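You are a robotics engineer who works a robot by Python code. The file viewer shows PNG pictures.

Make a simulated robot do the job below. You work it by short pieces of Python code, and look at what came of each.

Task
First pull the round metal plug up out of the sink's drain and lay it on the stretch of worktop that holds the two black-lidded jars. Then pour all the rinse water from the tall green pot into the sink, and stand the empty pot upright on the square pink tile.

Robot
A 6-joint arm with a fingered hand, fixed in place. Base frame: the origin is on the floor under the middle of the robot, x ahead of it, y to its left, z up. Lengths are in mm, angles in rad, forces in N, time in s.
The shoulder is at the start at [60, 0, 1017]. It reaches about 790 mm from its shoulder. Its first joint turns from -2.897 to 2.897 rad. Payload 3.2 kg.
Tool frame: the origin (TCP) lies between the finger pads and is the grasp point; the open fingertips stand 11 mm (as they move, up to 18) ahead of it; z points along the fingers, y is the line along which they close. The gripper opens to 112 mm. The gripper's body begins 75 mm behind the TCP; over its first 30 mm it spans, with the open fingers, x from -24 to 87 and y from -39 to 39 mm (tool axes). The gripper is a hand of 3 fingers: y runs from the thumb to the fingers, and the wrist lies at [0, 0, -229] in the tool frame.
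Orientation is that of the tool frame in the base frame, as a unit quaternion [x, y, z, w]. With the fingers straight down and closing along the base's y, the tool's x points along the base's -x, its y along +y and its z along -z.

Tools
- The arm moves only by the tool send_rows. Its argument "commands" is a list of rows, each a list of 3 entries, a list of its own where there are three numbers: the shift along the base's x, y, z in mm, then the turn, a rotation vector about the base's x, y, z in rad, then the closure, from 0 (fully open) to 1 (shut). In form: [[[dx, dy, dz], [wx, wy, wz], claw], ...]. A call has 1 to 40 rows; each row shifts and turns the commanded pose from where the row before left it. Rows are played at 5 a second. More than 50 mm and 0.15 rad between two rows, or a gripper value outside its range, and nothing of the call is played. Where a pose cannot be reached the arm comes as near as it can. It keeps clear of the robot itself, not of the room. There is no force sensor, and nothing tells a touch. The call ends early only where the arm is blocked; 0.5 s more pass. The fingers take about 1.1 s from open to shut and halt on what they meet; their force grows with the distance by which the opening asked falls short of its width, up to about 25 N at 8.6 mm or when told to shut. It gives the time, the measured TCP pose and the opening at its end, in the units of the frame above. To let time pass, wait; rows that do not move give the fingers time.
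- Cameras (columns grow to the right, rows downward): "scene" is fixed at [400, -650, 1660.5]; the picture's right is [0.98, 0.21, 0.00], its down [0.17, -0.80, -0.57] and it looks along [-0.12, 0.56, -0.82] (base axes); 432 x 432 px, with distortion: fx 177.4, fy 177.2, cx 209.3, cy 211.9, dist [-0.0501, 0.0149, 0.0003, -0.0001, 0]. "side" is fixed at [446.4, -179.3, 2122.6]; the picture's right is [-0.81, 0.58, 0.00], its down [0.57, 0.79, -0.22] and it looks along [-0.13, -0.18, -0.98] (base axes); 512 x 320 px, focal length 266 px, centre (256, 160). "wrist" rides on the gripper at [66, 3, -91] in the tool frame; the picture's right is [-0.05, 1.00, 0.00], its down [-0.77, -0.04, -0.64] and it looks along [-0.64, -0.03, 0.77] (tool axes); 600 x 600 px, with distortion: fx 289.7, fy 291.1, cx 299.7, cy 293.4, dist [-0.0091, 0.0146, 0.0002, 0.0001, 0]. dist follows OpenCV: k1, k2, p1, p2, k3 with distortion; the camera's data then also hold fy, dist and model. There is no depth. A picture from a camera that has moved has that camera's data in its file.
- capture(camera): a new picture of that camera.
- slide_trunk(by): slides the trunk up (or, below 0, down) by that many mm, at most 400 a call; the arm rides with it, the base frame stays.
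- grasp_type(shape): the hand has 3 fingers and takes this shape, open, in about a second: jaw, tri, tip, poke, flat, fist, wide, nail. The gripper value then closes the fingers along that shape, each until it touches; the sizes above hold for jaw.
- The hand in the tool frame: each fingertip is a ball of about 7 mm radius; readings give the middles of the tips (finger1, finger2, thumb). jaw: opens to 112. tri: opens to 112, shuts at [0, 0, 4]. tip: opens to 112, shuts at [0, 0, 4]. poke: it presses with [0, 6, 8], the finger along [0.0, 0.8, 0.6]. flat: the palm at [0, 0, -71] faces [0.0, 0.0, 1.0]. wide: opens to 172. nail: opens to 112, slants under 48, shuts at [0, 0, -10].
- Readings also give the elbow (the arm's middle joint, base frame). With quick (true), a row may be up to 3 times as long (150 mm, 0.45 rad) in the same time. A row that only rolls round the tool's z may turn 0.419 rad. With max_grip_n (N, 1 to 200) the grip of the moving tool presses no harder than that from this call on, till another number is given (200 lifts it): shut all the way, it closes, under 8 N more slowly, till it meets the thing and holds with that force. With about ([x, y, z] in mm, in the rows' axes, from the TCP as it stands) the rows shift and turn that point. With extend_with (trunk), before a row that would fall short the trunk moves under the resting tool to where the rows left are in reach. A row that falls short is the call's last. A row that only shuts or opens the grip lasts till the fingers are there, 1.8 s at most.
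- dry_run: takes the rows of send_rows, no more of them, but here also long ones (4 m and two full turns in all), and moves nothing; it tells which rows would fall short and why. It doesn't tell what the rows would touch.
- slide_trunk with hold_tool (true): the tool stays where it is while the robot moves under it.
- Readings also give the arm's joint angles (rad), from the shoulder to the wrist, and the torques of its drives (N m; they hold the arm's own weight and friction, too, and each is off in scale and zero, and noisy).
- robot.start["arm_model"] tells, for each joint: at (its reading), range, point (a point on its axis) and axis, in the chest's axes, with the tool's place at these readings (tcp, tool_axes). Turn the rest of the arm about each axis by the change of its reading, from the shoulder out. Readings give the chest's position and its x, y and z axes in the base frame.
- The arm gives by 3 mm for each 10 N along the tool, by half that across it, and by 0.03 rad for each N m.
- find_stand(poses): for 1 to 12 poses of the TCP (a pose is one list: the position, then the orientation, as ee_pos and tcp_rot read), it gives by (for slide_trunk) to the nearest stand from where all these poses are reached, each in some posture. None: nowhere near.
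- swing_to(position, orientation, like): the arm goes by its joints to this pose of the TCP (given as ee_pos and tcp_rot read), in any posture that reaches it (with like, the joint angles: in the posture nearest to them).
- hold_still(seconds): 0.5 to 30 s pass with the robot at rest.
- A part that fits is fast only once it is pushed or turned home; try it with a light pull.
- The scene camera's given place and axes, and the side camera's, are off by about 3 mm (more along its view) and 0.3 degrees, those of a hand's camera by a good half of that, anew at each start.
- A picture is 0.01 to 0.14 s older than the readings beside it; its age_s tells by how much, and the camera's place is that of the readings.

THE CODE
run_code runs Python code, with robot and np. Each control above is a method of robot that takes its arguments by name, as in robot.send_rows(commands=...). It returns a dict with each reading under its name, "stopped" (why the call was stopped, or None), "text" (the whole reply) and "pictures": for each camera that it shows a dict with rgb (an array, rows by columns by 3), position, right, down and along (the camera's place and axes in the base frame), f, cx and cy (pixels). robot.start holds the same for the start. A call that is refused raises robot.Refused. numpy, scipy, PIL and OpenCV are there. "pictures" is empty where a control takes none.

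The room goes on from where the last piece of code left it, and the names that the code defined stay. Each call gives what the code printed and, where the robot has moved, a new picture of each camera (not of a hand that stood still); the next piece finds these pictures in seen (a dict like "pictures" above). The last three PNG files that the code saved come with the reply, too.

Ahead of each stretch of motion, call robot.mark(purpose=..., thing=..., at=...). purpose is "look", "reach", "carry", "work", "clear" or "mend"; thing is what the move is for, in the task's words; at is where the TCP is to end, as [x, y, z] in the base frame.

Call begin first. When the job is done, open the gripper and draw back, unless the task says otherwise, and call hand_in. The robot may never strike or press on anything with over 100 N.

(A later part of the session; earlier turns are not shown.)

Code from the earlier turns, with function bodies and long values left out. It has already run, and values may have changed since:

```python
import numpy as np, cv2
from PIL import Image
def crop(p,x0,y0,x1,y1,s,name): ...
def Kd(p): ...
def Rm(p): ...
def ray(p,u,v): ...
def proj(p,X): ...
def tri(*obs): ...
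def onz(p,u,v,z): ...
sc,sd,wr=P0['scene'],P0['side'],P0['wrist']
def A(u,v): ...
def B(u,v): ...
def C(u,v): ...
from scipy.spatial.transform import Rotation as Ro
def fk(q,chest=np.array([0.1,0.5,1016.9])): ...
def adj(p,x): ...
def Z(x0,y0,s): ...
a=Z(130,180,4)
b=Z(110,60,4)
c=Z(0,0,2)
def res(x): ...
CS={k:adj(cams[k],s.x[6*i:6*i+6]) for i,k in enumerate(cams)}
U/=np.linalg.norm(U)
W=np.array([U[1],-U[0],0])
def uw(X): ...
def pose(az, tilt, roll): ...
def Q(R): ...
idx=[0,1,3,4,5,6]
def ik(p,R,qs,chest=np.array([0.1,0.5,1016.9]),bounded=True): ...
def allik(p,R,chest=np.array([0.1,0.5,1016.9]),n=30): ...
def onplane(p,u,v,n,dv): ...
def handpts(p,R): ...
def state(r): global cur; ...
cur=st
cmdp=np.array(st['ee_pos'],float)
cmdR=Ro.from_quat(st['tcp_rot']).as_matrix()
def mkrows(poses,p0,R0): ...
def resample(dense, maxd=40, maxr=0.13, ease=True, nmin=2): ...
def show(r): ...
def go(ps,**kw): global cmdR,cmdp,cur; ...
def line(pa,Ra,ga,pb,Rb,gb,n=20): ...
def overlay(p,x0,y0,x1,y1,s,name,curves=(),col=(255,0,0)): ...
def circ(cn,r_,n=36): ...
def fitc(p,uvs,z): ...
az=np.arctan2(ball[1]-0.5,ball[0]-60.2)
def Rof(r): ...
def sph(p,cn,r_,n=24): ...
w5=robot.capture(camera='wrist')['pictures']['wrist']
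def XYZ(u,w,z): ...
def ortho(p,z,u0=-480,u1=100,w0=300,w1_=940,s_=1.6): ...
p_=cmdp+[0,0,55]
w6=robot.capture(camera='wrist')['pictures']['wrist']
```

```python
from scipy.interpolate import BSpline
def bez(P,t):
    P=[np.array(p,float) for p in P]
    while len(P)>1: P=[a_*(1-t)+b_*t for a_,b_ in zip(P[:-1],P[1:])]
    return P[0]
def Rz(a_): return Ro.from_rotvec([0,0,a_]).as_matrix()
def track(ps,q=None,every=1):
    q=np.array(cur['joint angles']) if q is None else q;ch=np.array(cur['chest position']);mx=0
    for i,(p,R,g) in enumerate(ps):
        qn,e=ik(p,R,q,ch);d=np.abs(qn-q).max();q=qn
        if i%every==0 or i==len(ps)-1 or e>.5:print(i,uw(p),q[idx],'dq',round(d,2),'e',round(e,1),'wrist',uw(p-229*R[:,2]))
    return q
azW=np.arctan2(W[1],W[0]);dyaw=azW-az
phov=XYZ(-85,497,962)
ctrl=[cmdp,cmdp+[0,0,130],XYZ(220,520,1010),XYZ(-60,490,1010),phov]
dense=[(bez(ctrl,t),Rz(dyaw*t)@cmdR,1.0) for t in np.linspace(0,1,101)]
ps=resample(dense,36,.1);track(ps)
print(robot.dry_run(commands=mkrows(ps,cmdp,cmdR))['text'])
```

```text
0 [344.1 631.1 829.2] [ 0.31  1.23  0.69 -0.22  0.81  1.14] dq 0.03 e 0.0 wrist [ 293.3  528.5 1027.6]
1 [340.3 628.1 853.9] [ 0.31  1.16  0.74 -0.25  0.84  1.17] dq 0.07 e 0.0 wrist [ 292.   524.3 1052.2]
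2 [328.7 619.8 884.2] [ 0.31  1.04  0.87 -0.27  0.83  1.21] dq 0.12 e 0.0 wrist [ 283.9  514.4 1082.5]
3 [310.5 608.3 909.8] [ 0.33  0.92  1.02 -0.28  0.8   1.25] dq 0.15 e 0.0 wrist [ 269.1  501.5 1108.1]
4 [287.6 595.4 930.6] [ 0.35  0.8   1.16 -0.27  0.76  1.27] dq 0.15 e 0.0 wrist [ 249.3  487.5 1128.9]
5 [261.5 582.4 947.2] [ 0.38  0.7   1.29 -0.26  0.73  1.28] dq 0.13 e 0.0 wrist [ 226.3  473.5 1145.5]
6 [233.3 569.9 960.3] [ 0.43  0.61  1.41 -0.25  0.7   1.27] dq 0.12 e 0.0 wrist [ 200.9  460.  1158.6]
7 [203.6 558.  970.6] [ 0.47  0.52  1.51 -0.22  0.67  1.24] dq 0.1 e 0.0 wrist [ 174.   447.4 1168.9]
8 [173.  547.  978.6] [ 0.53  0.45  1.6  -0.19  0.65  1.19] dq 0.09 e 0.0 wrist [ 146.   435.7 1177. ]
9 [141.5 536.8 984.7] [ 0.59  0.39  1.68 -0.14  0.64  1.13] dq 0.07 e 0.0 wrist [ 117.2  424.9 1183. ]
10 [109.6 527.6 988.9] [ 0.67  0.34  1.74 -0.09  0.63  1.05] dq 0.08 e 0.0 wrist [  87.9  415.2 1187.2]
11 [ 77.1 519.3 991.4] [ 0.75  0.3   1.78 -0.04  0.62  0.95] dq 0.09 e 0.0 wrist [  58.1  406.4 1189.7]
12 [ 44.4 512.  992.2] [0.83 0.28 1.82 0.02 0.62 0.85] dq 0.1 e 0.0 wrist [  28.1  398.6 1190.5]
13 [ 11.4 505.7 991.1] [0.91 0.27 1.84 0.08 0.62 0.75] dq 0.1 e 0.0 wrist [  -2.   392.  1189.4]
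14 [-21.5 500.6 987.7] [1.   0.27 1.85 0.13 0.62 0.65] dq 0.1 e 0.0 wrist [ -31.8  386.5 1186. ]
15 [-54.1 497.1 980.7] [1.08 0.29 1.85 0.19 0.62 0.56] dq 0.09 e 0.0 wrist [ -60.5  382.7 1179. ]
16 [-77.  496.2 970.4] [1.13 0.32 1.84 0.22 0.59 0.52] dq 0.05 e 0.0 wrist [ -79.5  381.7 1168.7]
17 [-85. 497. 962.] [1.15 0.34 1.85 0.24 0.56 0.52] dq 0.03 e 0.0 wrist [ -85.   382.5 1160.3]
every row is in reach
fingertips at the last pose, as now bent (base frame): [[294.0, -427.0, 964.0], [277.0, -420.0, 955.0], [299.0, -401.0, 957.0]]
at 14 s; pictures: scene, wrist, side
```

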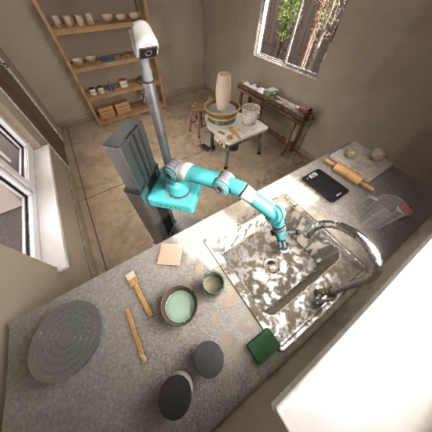

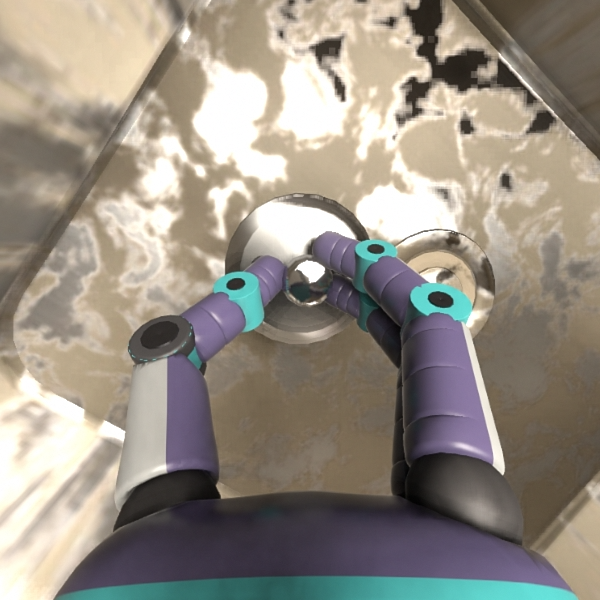

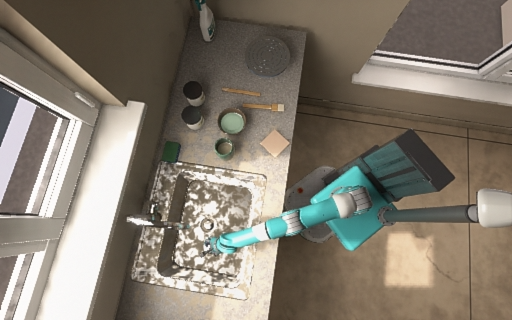

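```python
robot.mark(purpose='carry',thing='round metal plug',at=[float(v) for v in XYZ(-85,497,932)])
r=go(ps)
w7=robot.capture(camera='wrist')['pictures']['wrist']
crop(w7,0,0,600,600,2,'a.png')
```

```text
{'stopped': None, 'time': 17.7, 'ee_pos': [291.6, -411.6, 960.9], 'tcp_rot': [0.931, -0.259, 0.226, 0.127], 'finger_gap': 12.8, 'fingertips': [[9.6, 9.5, 4.3], [-10.2, 13.4, 4.0], [0.1, -13.0, 2.1]], 'joint angles': [1.145, 0.342, 0.0, 1.852, 0.246, 0.56, 0.522], 'joint torques': [-0.38, -11.48, 0.0, -5.87, 0.16, -0.2, -0.03], 'chest position': [0.1, 0.4, 1016.9]}
err [ 0.86  0.35 -1.1 ] [ 0.05 -0.1   0.02]
at 18 s; pictures: scene, wrist, side, a.png
```

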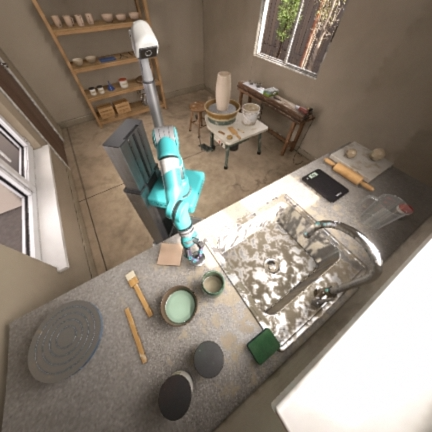

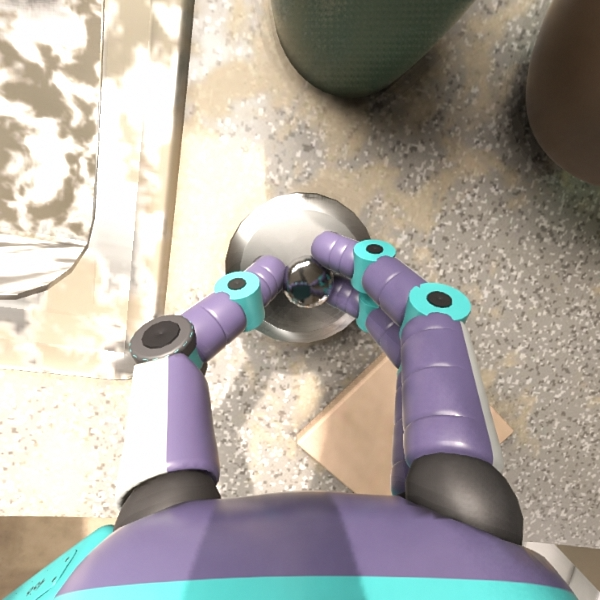

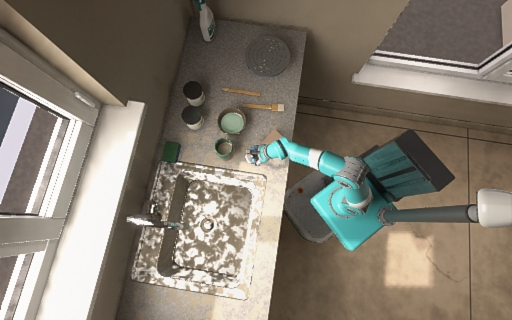

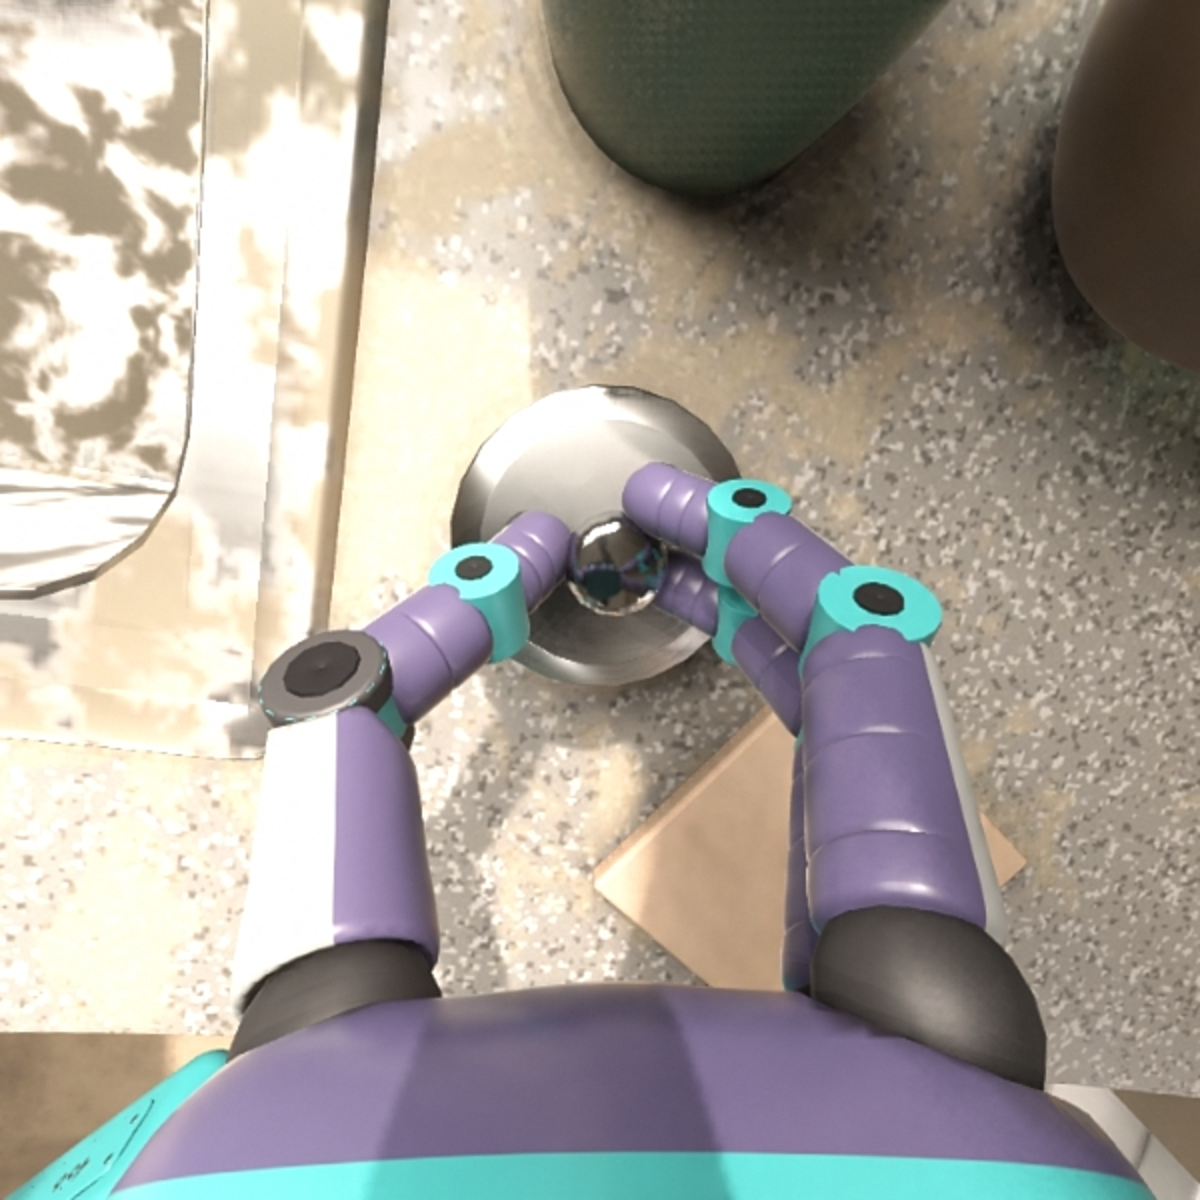

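```python
crop(w7,285,340,530,510,5,'a.png')
def orth2(p,z,u0,u1,w0,w1_,s_=1.5):
    us=np.arange(u0,u1,1/s_);ws=np.arange(w0,w1_,1/s_)
    uu,ww=np.meshgrid(us,ws);X=uu.reshape(-1,1)*U+ww.reshape(-1,1)*W+[0,0,z]
    uv=proj(p,X).reshape(*uu.shape,2).astype(np.float32)
    g=cv2.cvtColor(cv2.remap(p['rgb'],uv[...,0],uv[...,1],cv2.INTER_CUBIC),cv2.COLOR_RGB2GRAY).astype(np.float32)
    return cv2.GaussianBlur(g,(0,0),1.2)-cv2.GaussianBlur(g,(0,0),6)
def match(pa,pb,z,uc,wc,h=16,m=12,s_=1.5):
    A_=orth2(pa,z,uc-h,uc+h,wc-h,wc+h,s_);B_=orth2(pb,z,uc-h-m,uc+h+m,wc-h-m,wc+h+m,s_)
    c_=cv2.matchTemplate(B_,A_,cv2.TM_CCOEFF_NORMED);j,i=np.unravel_index(c_.argmax(),c_.shape)
    if not(0<i<c_.shape[1]-1 and 0<j<c_.shape[0]-1): return None
    di=.5*(c_[j,i-1]-c_[j,i+1])/(c_[j,i-1]-2*c_[j,i]+c_[j,i+1]);dj=.5*(c_[j-1,i]-c_[j+1,i])/(c_[j-1,i]-2*c_[j,i]+c_[j+1,i])
    d=np.array([i+di,j+dj])/s_-m
    return c_.max(),proj(pa,XYZ(uc,wc,z))[0],proj(pb,XYZ(uc+d[0],wc+d[1],z))[0],d
M07=[]
for uc,wc in [(-130,545),(-160,530),(-200,510),(-240,490),(-280,470),(-280,420),(-270,380),(-100,555),(-170,570),(-220,480),(-240,360)]:
    m_=match(w7,wr,908,uc,wc)
    if m_: 
        print(uc,wc,round(float(m_[0]),2),m_[3],tri((w7,*m_[1]),(wr,*m_[2])))
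        if m_[0]>.5:M07.append(m_)
```

```text
-130 545 0.56 [-0.75  2.28] (array([ 292.7, -477.3,  910.8]), [0.7, 0.7])
-160 530 0.92 [-0.56  2.24] (array([ 261.3, -487.9,  910.3]), [0.7, 0.7])
-200 510 0.9 [-0.47  2.25] (array([ 219.2, -502.1,  909.9]), [0.7, 0.7])
-240 490 0.93 [-0.4   2.29] (array([ 177.1, -516.2,  909.8]), [0.7, 0.7])
-280 470 0.64 [-0.21  2.23] (array([ 134.9, -530.1,  909.7]), [0.7, 0.7])
-280 420 0.96 [-0.2   2.52] (array([ 100.1, -494.9,  909.8]), [0.7, 0.7])
-270 380 0.39 [-0.11  2.67] (array([  79.2, -459.8,  909.9]), [0.7, 0.7])
-100 555 0.73 [-0.95  2.03] (array([ 320.5, -463.2,  911.2]), [0.7, 0.7])
-170 570 0.86 [-0.77  2.09] (array([ 282.2, -523.5,  909.6]), [0.8, 0.8])
-220 480 0.89 [-0.33  2.48] (array([ 184.3, -495. ,  910.1]), [0.7, 0.7])
at 18 s; pictures: a.png
```

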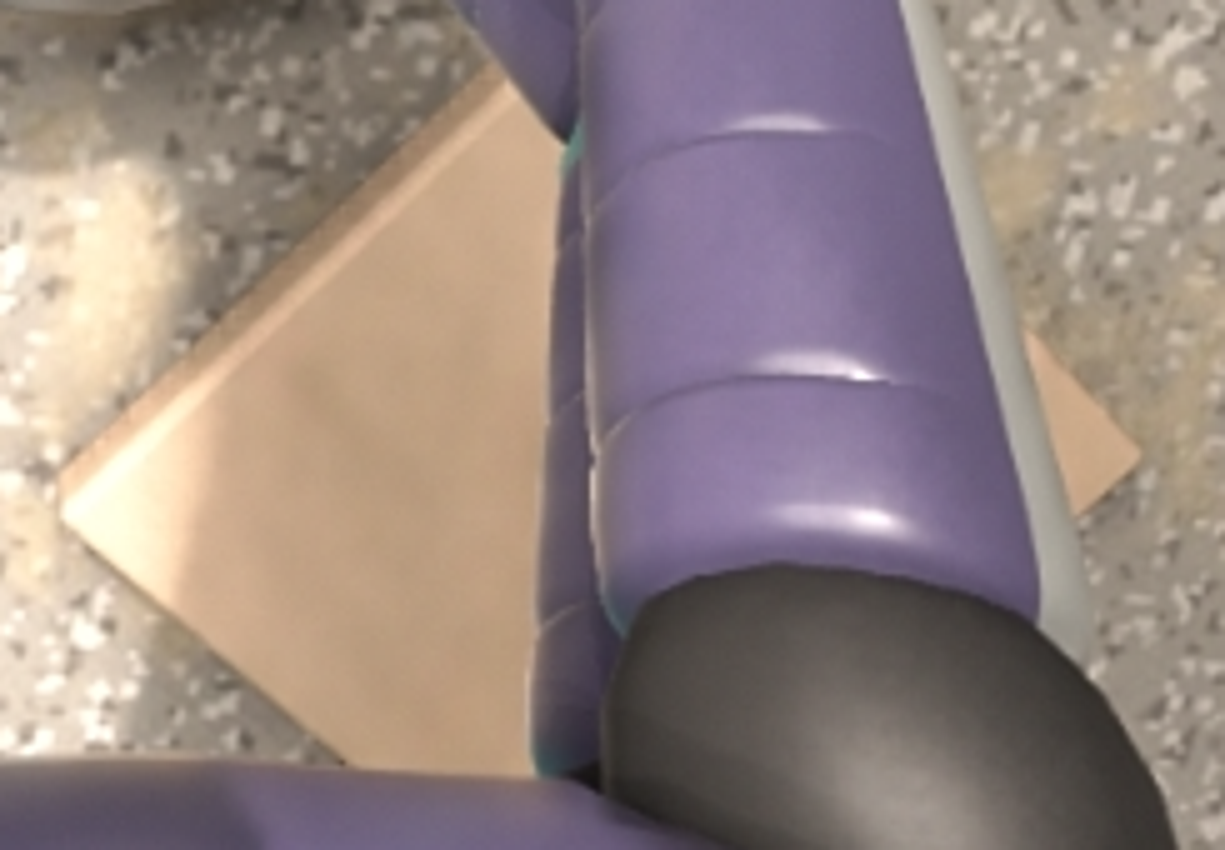

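```python
p_=XYZ(-85,497,934.5)
robot.mark(purpose='carry',thing='round metal plug',at=[float(v) for v in p_])
r=go([(cmdp+(p_-cmdp)*f,cmdR,1.0) for f in (0.2,0.5,0.75,0.9,1)])
w8=robot.capture(camera='wrist')['pictures']['wrist']
ims=[np.array(Image.fromarray(p['rgb'][175:365,205:395]).resize((190*4,190*4),Image.BICUBIC)) for p in (w7,w8)]
Image.fromarray(np.hstack(ims)).save('a.png')
for uc,wc in [(-130,545),(-160,530),(-200,510),(-240,490),(-100,555),(-170,560),(-220,480),(-60,430),(-80,420)]:
    m_=match(w8,w7,909,uc,wc)
    if m_: print(uc,wc,round(float(m_[0]),2),m_[3],tri((w8,*m_[1]),(w7,*m_[2])))
```

```text
{'stopped': None, 'time': 18.9, 'ee_pos': [290.3, -412.4, 935.6], 'tcp_rot': [0.93, -0.259, 0.226, 0.128], 'finger_gap': 12.9, 'fingertips': [[9.6, 9.5, 4.3], [-10.2, 13.4, 4.0], [0.1, -13.0, 2.1]], 'joint angles': [1.145, 0.389, 0.0, 1.894, 0.349, 0.464, 0.461], 'joint torques': [0.04, -10.97, 0.01, -5.32, 0.18, -0.29, -0.07], 'chest position': [0.2, 0.4, 1016.9]}
err [-0.44 -0.45  1.1 ] [-0.07 -0.1  -0.04]
-130 545 0.73 [ 1.68 -0.05] (array([ 295.2, -468.6,  928.2]), [0.4, 0.4])
-160 530 0.95 [ 1.71 -0.14] (array([ 266.6, -479.2,  925.4]), [0.1, 0.1])
-200 510 0.88 [ 1.6  -0.14] (array([ 225.4, -495.2,  919.8]), [0.1, 0.1])
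-240 490 0.63 [ 1.52 -0.26] (array([ 183.1, -510.5,  916.5]), [0.2, 0.2])
-100 555 0.82 [ 1.74 -0.14] (array([ 320.1, -457.2,  925.5]), [0.7, 0.7])
-170 560 0.91 [ 1.68 -0.06] (array([ 278.2, -507.5,  921.1]), [0.4, 0.4])
-220 480 0.84 [ 1.64 -0.22] (array([ 191. , -489.6,  917.8]), [0.3, 0.3])
-80 420 0.65 [1.72 0.04] (array([ 241.1, -353.8,  910.2]), [0.9, 0.9])
at 19 s; pictures: scene, wrist, side, a.png
```

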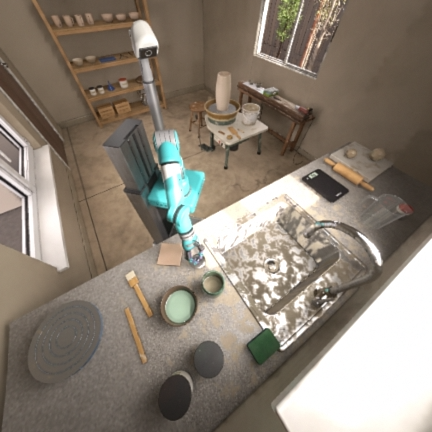

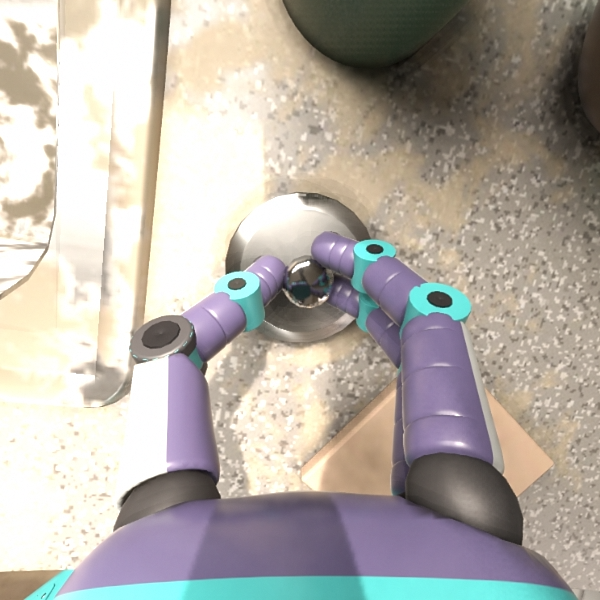

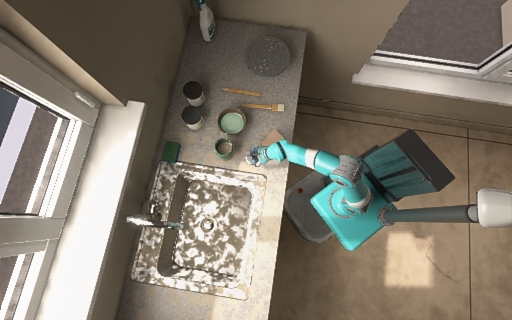

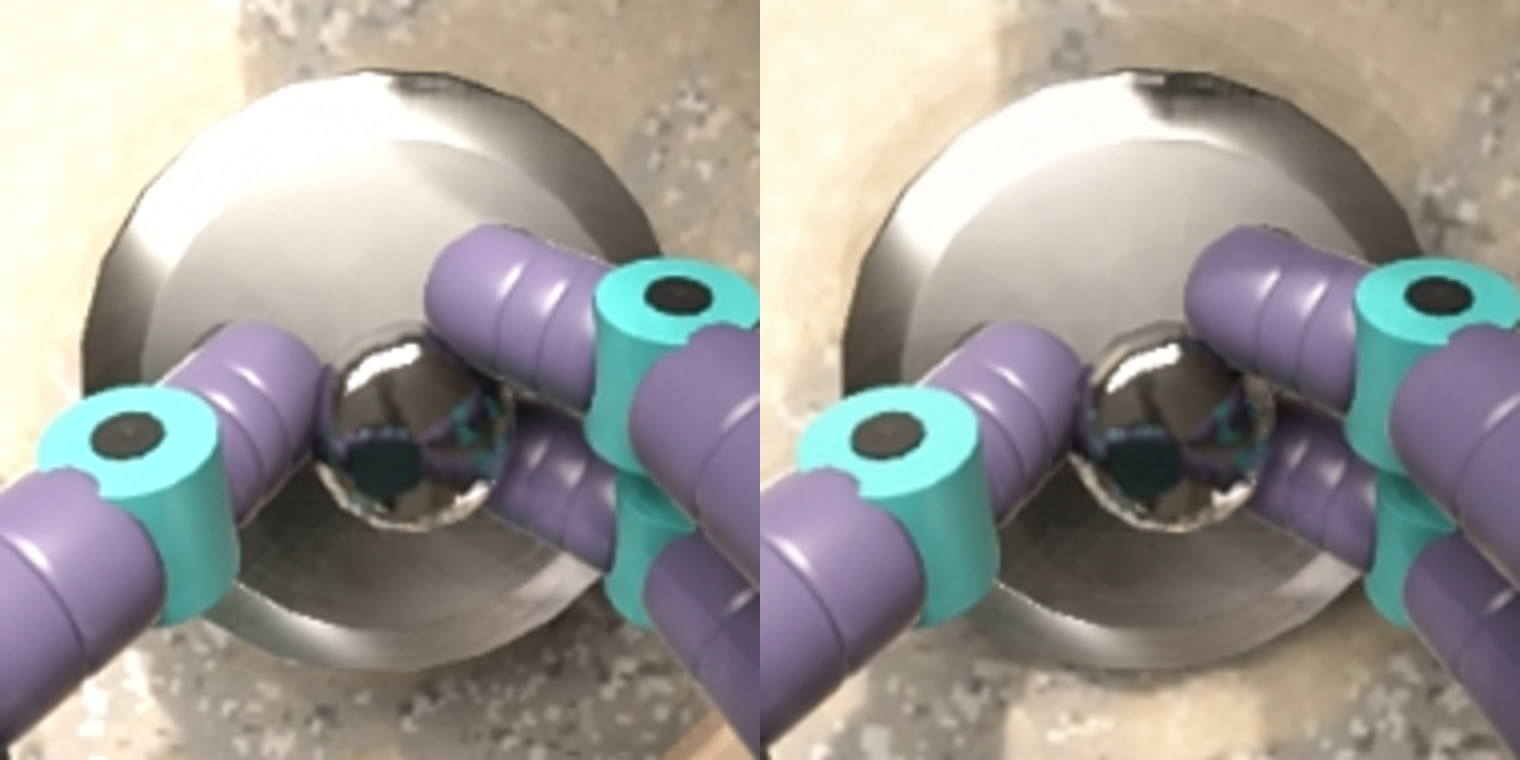

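```python
r=go([(cmdp+[0,0,-2.2],cmdR,1.0),(cmdp+[0,0,-4],cmdR,1.0)])
w9=robot.capture(camera='wrist')['pictures']['wrist']
ims=[np.array(Image.fromarray(p['rgb'][175:365,205:395]).resize((190*4,190*4),Image.BICUBIC)) for p in (w8,w9)]
Image.fromarray(np.hstack(ims)).save('a.png')
for uc,wc in [(-160,530),(-200,510),(-170,560),(-220,480)]:
    m_=match(w9,w8,909,uc,wc)
    if m_: print(uc,wc,round(float(m_[0]),2),m_[3])
```

```text
{'stopped': None, 'time': 19.7, 'ee_pos': [290.7, -411.2, 931.5], 'tcp_rot': [0.93, -0.259, 0.225, 0.129], 'finger_gap': 13.2, 'fingertips': [[9.6, 9.5, 4.3], [-10.2, 14.5, 2.5], [0.1, -13.0, 2.1]], 'joint angles': [1.143, 0.393, 0.0, 1.901, 0.36, 0.45, 0.457], 'joint torques': [0.57, -8.2, 0.04, -2.83, -0.12, 0.17, 0.07], 'chest position': [0.2, 0.6, 1017.0]}
err [-0.04  0.75  1.  ] [-0.15  0.04 -0.08]
-160 530 0.97 [ 0.01 -0.08]
-200 510 0.96 [0.31 0.02]
-170 560 0.92 [ 0.15 -0.14]
-220 480 0.93 [0.52 0.33]
at 20 s; pictures: scene, wrist, side, a.png
```

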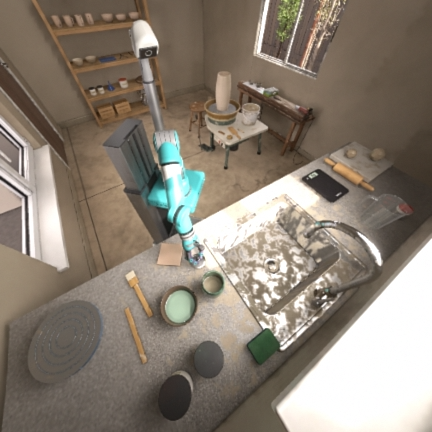

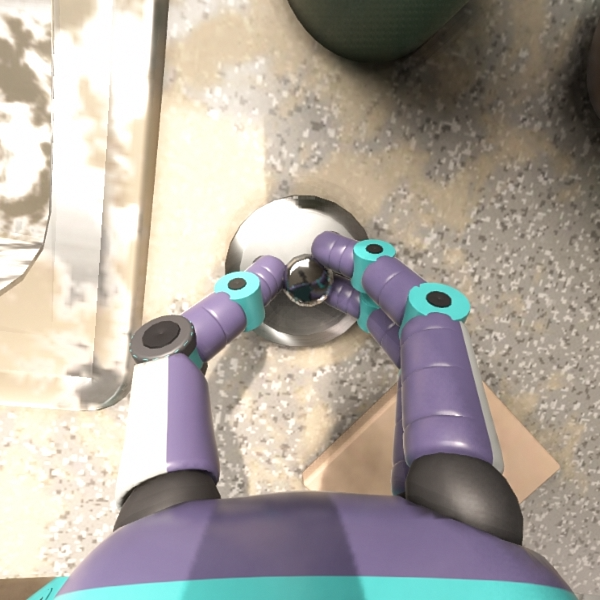

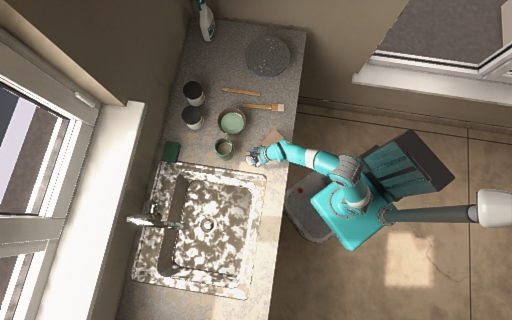

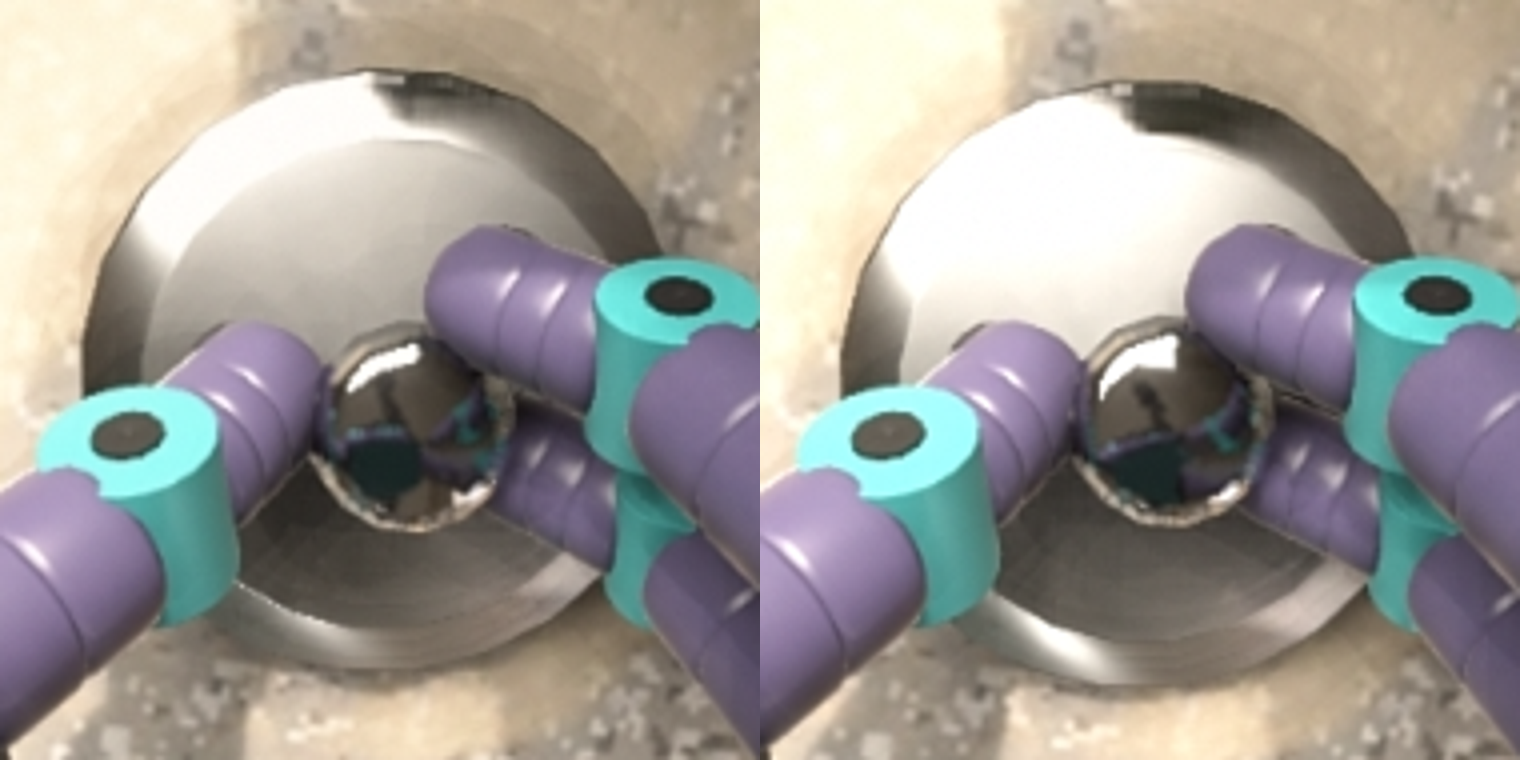

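```python
for z in (909.5,):
    print('base w7',fitc(w7,[c(*uv) for uv in [(556,70),(580,120),(620,165),(700,194),(760,180),(800,155)]],z))
pc=np.array([376.4,-510.6])
cv=[circ([*pc,1006],39),circ([*pc,909.5],36)]
overlay(CS['sc'],195,265,232,302,24,'a.png',cv)
overlay(CS['sd'],208,132,242,166,26,'b.png',cv)
overlay(CS['wr'],60,235,175,340,9,'c.png',cv)
```

```text
base w7 (array([ 377. , -509.9]), np.float64(78.1), np.float64(0.2))
at 20 s; pictures: a.png, b.png, c.png
```

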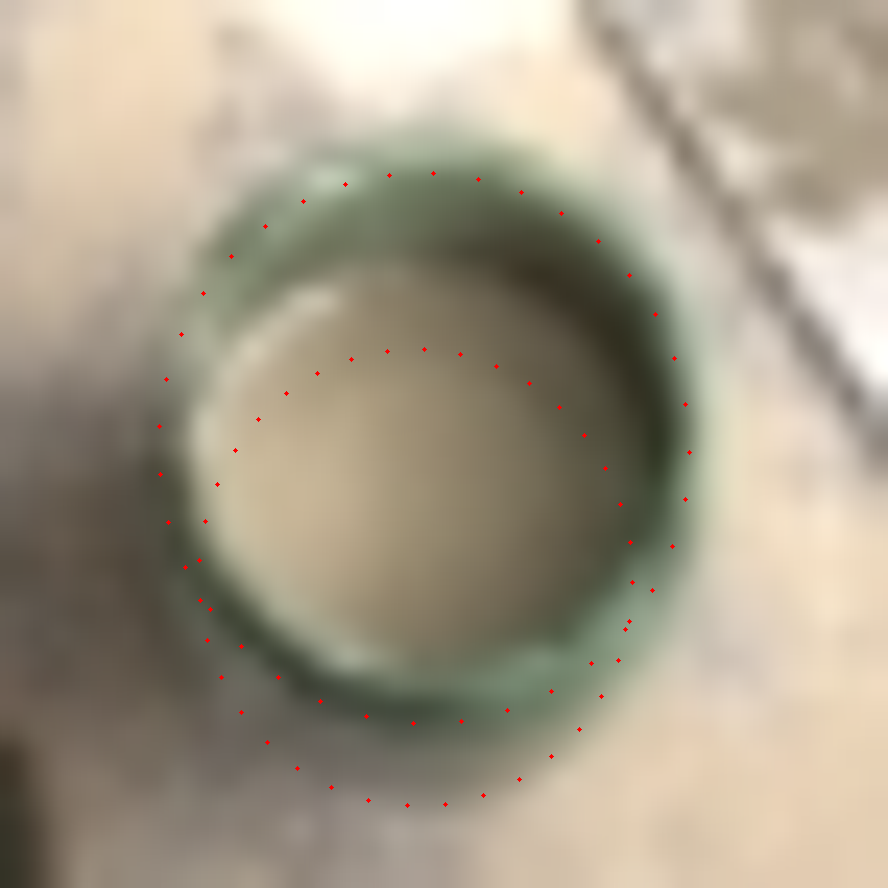

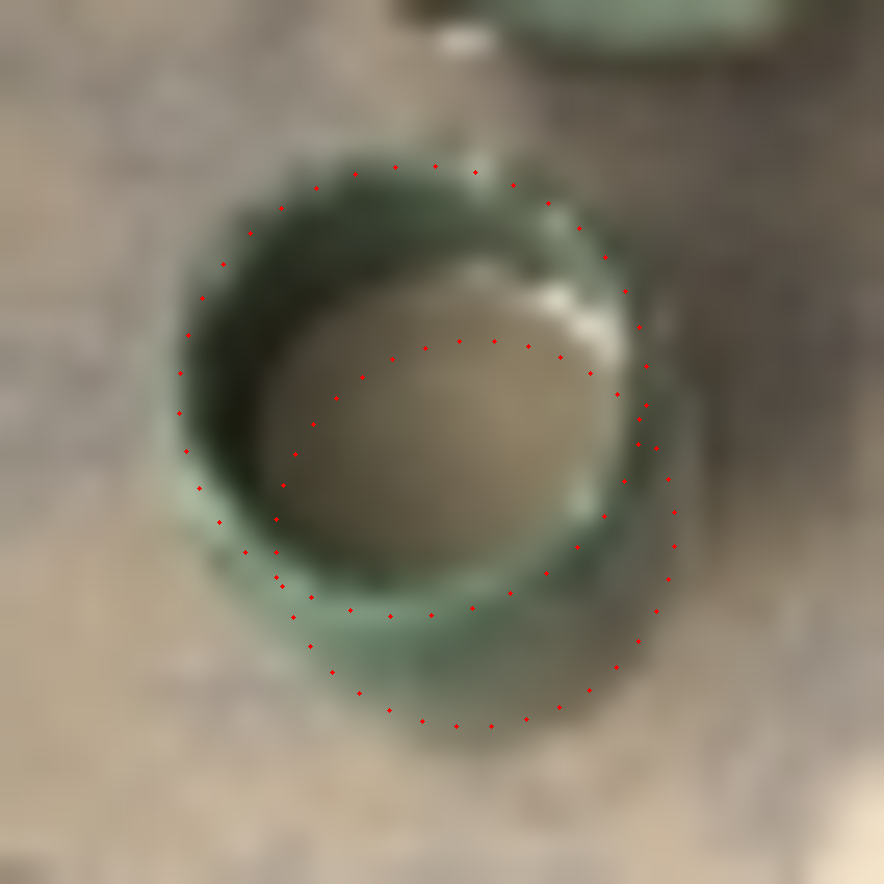

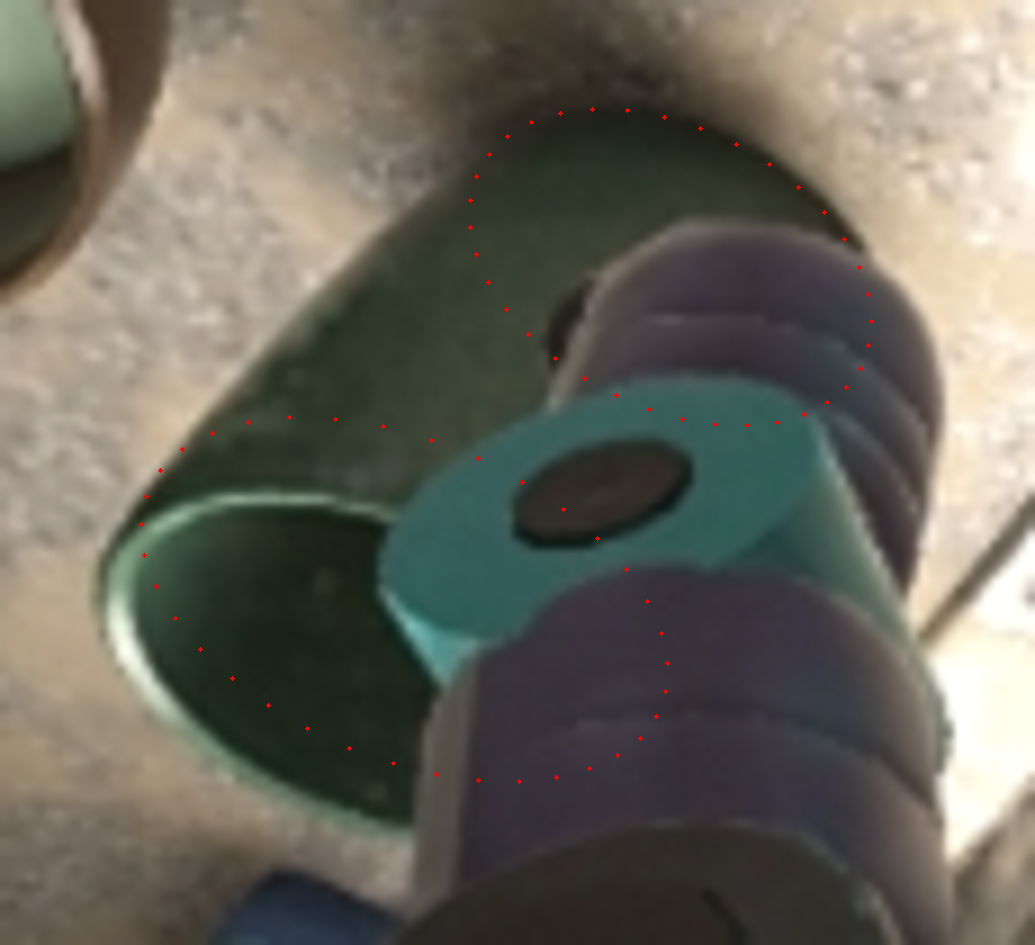

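```python
z6=Z(60,235,9)
for z in (1005,1010,1015,1020,1025):
    print(z,fitc(CS['wr'],[z6(*uv) for uv in [(100,600),(150,720),(280,802),(400,838),(300,488),(170,512),(385,505)]],z),
      fitc(CS['sd'],[Z(208,132,26)(*uv) for uv in [(165,390),(410,150),(650,380),(400,625),(235,220),(235,560),(585,215)]],z),
      fitc(CS['sc'],[Z(195,265,24)(*uv) for uv in [(160,430),(425,135),(705,440),(430,725),(230,220),(630,230),(625,650),(235,640)]],z))
for z in (950,960,970,980):
    print('water',z,fitc(CS['sc'],[Z(195,265,24)(*uv) for uv in [(188,440),(425,258),(655,480),(410,672),(260,330),(590,320),(260,610)]],z),fitc(CS['sd'],[Z(208,132,26)(*uv) for uv in [(255,440),(470,258),(310,320),(280,530),(580,290)]],z))
for z in (955,965,975): print('bowl',z,fitc(CS['sc'],[a(*uv) for uv in [(124,505),(197,423),(271,497),(197,585)]],z),fitc(CS['sd'],[b(*uv) for uv in [(432,245),(488,192),(544,243),(488,298)]],z))
```

```text
1005 (array([ 391.8, -525.3]), np.float64(81.1), np.float64(1.0)) (array([ 376.6, -512.1]), np.float64(82.0), np.float64(0.37)) (array([ 376.9, -507.6]), np.float64(82.9), np.float64(0.79))
1010 (array([ 387.4, -520.4]), np.float64(79.9), np.float64(1.01)) (array([ 376.9, -510.6]), np.float64(81.6), np.float64(0.37)) (array([ 377.1, -508.7]), np.float64(82.2), np.float64(0.79))
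1015 (array([ 383. , -515.6]), np.float64(78.6), np.float64(0.96)) (array([ 377.2, -509.1]), np.float64(81.2), np.float64(0.37)) (array([ 377.2, -509.9]), np.float64(81.6), np.float64(0.79))
1020 (array([ 378.6, -510.7]), np.float64(77.3), np.float64(0.96)) (array([ 377.5, -507.6]), np.float64(80.9), np.float64(0.35)) (array([ 377.4, -511. ]), np.float64(81.0), np.float64(0.76))
1025 (array([ 374.2, -505.8]), np.float64(76.0), np.float64(0.94)) (array([ 377.8, -506.1]), np.float64(80.5), np.float64(0.36)) (array([ 377.5, -512.1]), np.float64(80.3), np.float64(0.76))
water 950 (array([ 375.4, -501.7]), np.float64(68.8), np.float64(2.18)) (array([ 372.3, -514.5]), np.float64(69.1), np.float64(0.5))
water 960 (array([ 375.7, -503.8]), np.float64(67.8), np.float64(2.12)) (array([ 373. , -511.7]), np.float64(68.6), np.float64(0.49))
water 970 (array([ 376.1, -506. ]), np.float64(66.9), np.float64(2.11)) (array([ 373.6, -508.8]), np.float64(68.0), np.float64(0.51))
water 980 (array([ 376.4, -508.1]), np.float64(65.9), np.float64(2.06)) (array([ 374.3, -505.9]), np.float64(67.5), np.float64(0.49))
bowl 955 (array([ 274.9, -599.4]), np.float64(131.9), np.float64(0.22)) (array([ 272.1, -605.4]), np.float64(130.1), np.float64(0.11))
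bowl 965 (array([ 276.7, -600.2]), np.float64(130.0), np.float64(0.2)) (array([ 273.6, -601.8]), np.float64(129.0), np.float64(0.1))
bowl 975 (array([ 278.4, -600.9]), np.float64(128.1), np.float64(0.21)) (array([ 275.1, -598.2]), np.float64(127.8), np.float64(0.1))
at 20 s; pictures: none, as the robot has not moved
```

```python
potc=np.array([377.3,-509.7,978.]);phi=np.radians(20)
azp=np.radians(-50)
Rp=pose(azp,np.pi/2-phi,0);pgr=potc+8*Rp[:,2];ppr=pgr-75*Rp[:,2]
print('pre',[q for q in allik(ppr,Rp)]);print('grasp',allik(pgr,Rp))
for azq in (-50,-40,-30):
    R=pose(np.radians(azq),np.pi/2-np.radians(22),0)
    print('sink',azq,allik(XYZ(190,640,930),R,n=12))
tilec=np.array([166.0,-411.4,916+68.5])
for azq in (-40,-50,-60,-90,-105):
    R=pose(np.radians(azq),np.pi/2-phi,0)
    print('tile',azq,allik(tilec+8*R[:,2],R,n=12),tilec-221*R[:,2])
```

```text
pre [array([ 1.13,  0.42,  0.  ,  2.12,  2.53,  0.75, -1.51]), array([ 1.13,  0.42,  0.  ,  2.12, -0.22, -0.75,  2.01])]
grasp [array([ 1.09,  0.64,  0.  ,  1.81,  2.59,  0.65, -1.48]), array([ 1.09,  0.64,  0.  ,  1.81, -0.22, -0.65,  2.  ])]
sink -50 [array([ 0.38,  0.79,  0.  ,  1.69,  1.  , -0.75,  1.27]), array([ 0.38,  0.79,  0.  ,  1.69, -2.53,  0.75, -2.26])]
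sink -40 [array([ 0.47,  0.76,  0.  ,  1.76,  0.57, -0.69,  1.51])]
sink -30 [array([ 0.56,  0.75,  0.  ,  1.78,  0.12, -0.67,  1.78])]
tile -40 [array([ 1.76,  0.37,  0.  ,  2.32,  1.55,  1.22, -1.45])] [   6.91 -277.91 1060.09]
tile -50 [array([ 1.68,  0.31,  0.  ,  2.44,  1.87,  1.14, -1.54])] [  32.51 -252.31 1060.09]
tile -60 [array([ 1.56,  0.26,  0.  ,  2.52,  2.23,  1.08, -1.65]), array([ 1.56,  0.26,  0.  ,  2.52, -0.33, -1.08,  2.08])] [  62.16 -231.55 1060.09]
tile -90 [array([ 1.09,  0.26,  0.  ,  2.53,  0.86, -1.08,  1.66]), array([ 1.09,  0.26,  0.  ,  2.53, -2.86,  1.07, -2.06])] [ 166.   -203.73 1060.09]
tile -105 [array([ 0.92,  0.33,  0.  ,  2.39,  1.4 , -1.17,  1.5 ]), array([ 0.92,  0.33,  0.  ,  2.39, -2.37,  1.17, -2.28])] [ 219.75 -210.8  1060.09]
at 20 s; pictures: none, as the robot has not moved
```

```python
pup=cmdp+[0,0,55]+5*W
qa,e=ik(pup,cmdR,cur['joint angles']);qb,e=ik(ppr,Rp,[1.13,0.42,0,2.12,-0.22,-0.75,2.01])
print(qa,qb)
Lh=np.array([[10,57,4],[-10,57,4],[0,-58,3],[0,0,-71],[80,0,-85]])
for t in np.linspace(0,1,11):
    p,R,P=fk(qa+(qb-qa)*t);H=p+Lh@R.T
    print(round(t,1),uw(p),R[:,2],R[:,1],'d pot',(np.linalg.norm(H[:,:2]-potc[:2],axis=1)-39).round(0),'z',H[:,2].round(0))
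```

```text
[1.14 0.32 0.   1.78 0.16 0.66 0.57] [ 1.13  0.42  0.    2.12 -0.22 -0.75  2.01]
0.0 [-85.  502.  985.5] [ 0.35 -0.35 -0.87] [-0.54 -0.83  0.12] d pot [ 73.  91. 111. 122.  65.] z [ 994.  984.  976. 1047. 1098.]
0.1 [-102.8  507.9  979.6] [ 0.32 -0.44 -0.84] [-0.6  -0.78  0.17] d pot [ 81.  98.  94. 118.  60.] z [ 991.  981.  967. 1039. 1092.]
0.2 [-117.4  514.4  976.5] [ 0.3  -0.51 -0.81] [-0.66 -0.72  0.22] d pot [ 88. 103.  79. 115.  57.] z [ 991.  980.  962. 1034. 1089.]
0.3 [-128.4  521.6  975.7] [ 0.29 -0.58 -0.76] [-0.7  -0.67  0.24] d pot [ 93. 107.  66. 112.  56.] z [ 993.  981.  959. 1030. 1089.]
0.4 [-135.4  529.3  976.9] [ 0.3  -0.64 -0.71] [-0.74 -0.62  0.25] d pot [ 95. 108.  53. 108.  57.] z [ 995.  982.  960. 1027. 1090.]
0.5 [-138.1  537.1  979.4] [ 0.32 -0.69 -0.65] [-0.77 -0.59  0.25] d pot [ 94. 105.  42. 104.  58.] z [ 998.  984.  963. 1026. 1092.]
0.6 [-136.4  544.9  983. ] [ 0.36 -0.73 -0.59] [-0.79 -0.57  0.23] d pot [ 89.  99.  33. 100.  60.] z [1001.  986.  968. 1025. 1095.]
0.7 [-130.3  552.   987.2] [ 0.4  -0.75 -0.53] [-0.8  -0.57  0.19] d pot [81. 89. 27. 96. 62.] z [1004.  988.  975. 1025. 1098.]
0.8 [-119.9  558.1  991.8] [ 0.46 -0.75 -0.46] [-0.8  -0.58  0.14] d pot [70. 77. 25. 92. 65.] z [1006.  989.  982. 1025. 1101.]
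0.9 [-105.5  562.4  996.4] [ 0.53 -0.75 -0.4 ] [-0.79 -0.6   0.07] d pot [56. 62. 31. 90. 70.] z [1008.  990.  991. 1025. 1104.]
1.0 [ -87.3  564.6 1000.9] [ 0.6  -0.72 -0.34] [-0.77 -0.64  0.  ] d pot [41. 46. 45. 91. 76.] z [1009.  990. 1000. 1025. 1105.]
at 20 s; pictures: none, as the robot has not moved
```

```python
pup=cmdp+[0,0,72]+3*W
robot.mark(purpose='clear',thing='round metal plug',at=[float(v) for v in pup])
p0_=cmdp.copy()
ps=[(p0_+[0,0,1.5],cmdR,.78),(p0_+[0,0,2.5],cmdR,.64),(p0_+[0,0,8],cmdR,.55),(p0_+[0,0,24],cmdR,.40),(p0_+[0,0,46],cmdR,.25),(p0_+[0,0,64]+2*W,cmdR,.13),(pup,cmdR,.10)]
r=go(ps)
w10=robot.capture(camera='wrist')['pictures']['wrist']
```

```text
{'stopped': None, 'time': 21.6, 'ee_pos': [292.1, -414.6, 1001.0], 'tcp_rot': [0.93, -0.26, 0.226, 0.128], 'finger_gap': 88.3, 'fingertips': [[10.4, 53.6, 5.7], [-10.3, 55.0, 5.0], [0.5, -53.9, 4.3]], 'joint angles': [1.145, 0.295, 0.0, 1.754, 0.122, 0.717, 0.576], 'joint torques': [-0.02, -10.94, -0.09, -5.55, 0.15, -0.3, -0.03], 'chest position': [0.1, 0.4, 1016.9]}
err [-0.75 -0.52 -1.5 ] [-0.04 -0.11 -0.14]
at 22 s; pictures: scene, wrist, side
```

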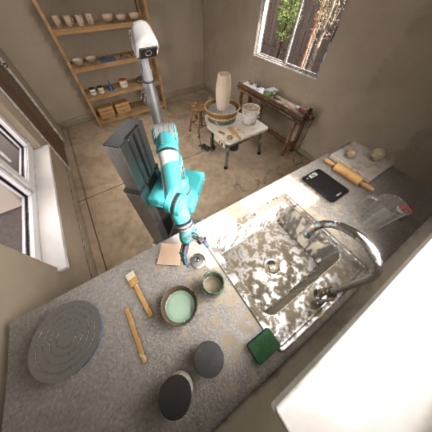

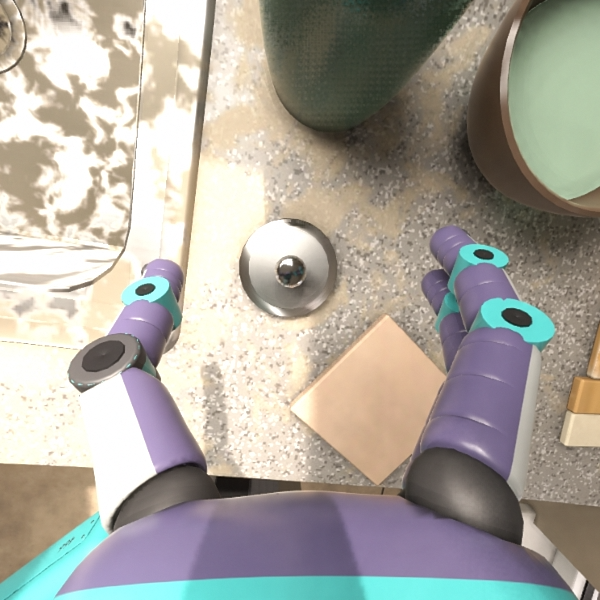

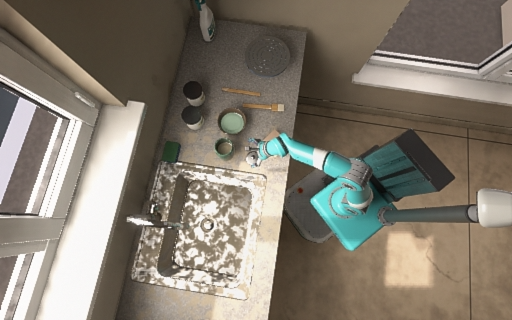

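```python
robot.mark(purpose='reach',thing='tall green pot',at=[float(v) for v in pgr])
r=robot.swing_to(position=[float(v) for v in ppr],orientation=Q(Rp),like=[float(v) for v in qb]);cur=r;show(r)
cmdp,cmdR=ppr.copy(),Rp.copy()
w11=robot.capture(camera='wrist')['pictures']['wrist']
overlay(w11,0,0,600,600,2,'a.png',[circ([*potc[:2],1020],39),circ([*potc[:2],909.5],37),circ([275.5,-601,967],65)])
crop(w10,280,300,460,500,5,'b.png')
```

```text
{'stopped': None, 'time': 23.7, 'ee_pos': [337.2, -461.9, 1000.2], 'tcp_rot': [0.742, -0.348, 0.519, 0.243], 'finger_gap': 100.3, 'fingertips': [[10.6, 56.9, 3.6], [-10.2, 56.8, 4.8], [0.5, -58.9, 3.0]], 'joint angles': [1.129, 0.414, 0.0, 2.117, -0.213, -0.742, 2.005], 'joint torques': [0.16, -10.46, 0.06, -4.92, 0.03, -0.57, -0.03], 'chest position': [0.2, 0.5, 1016.9]}
at 24 s; pictures: scene, wrist, side, a.png, b.png
```

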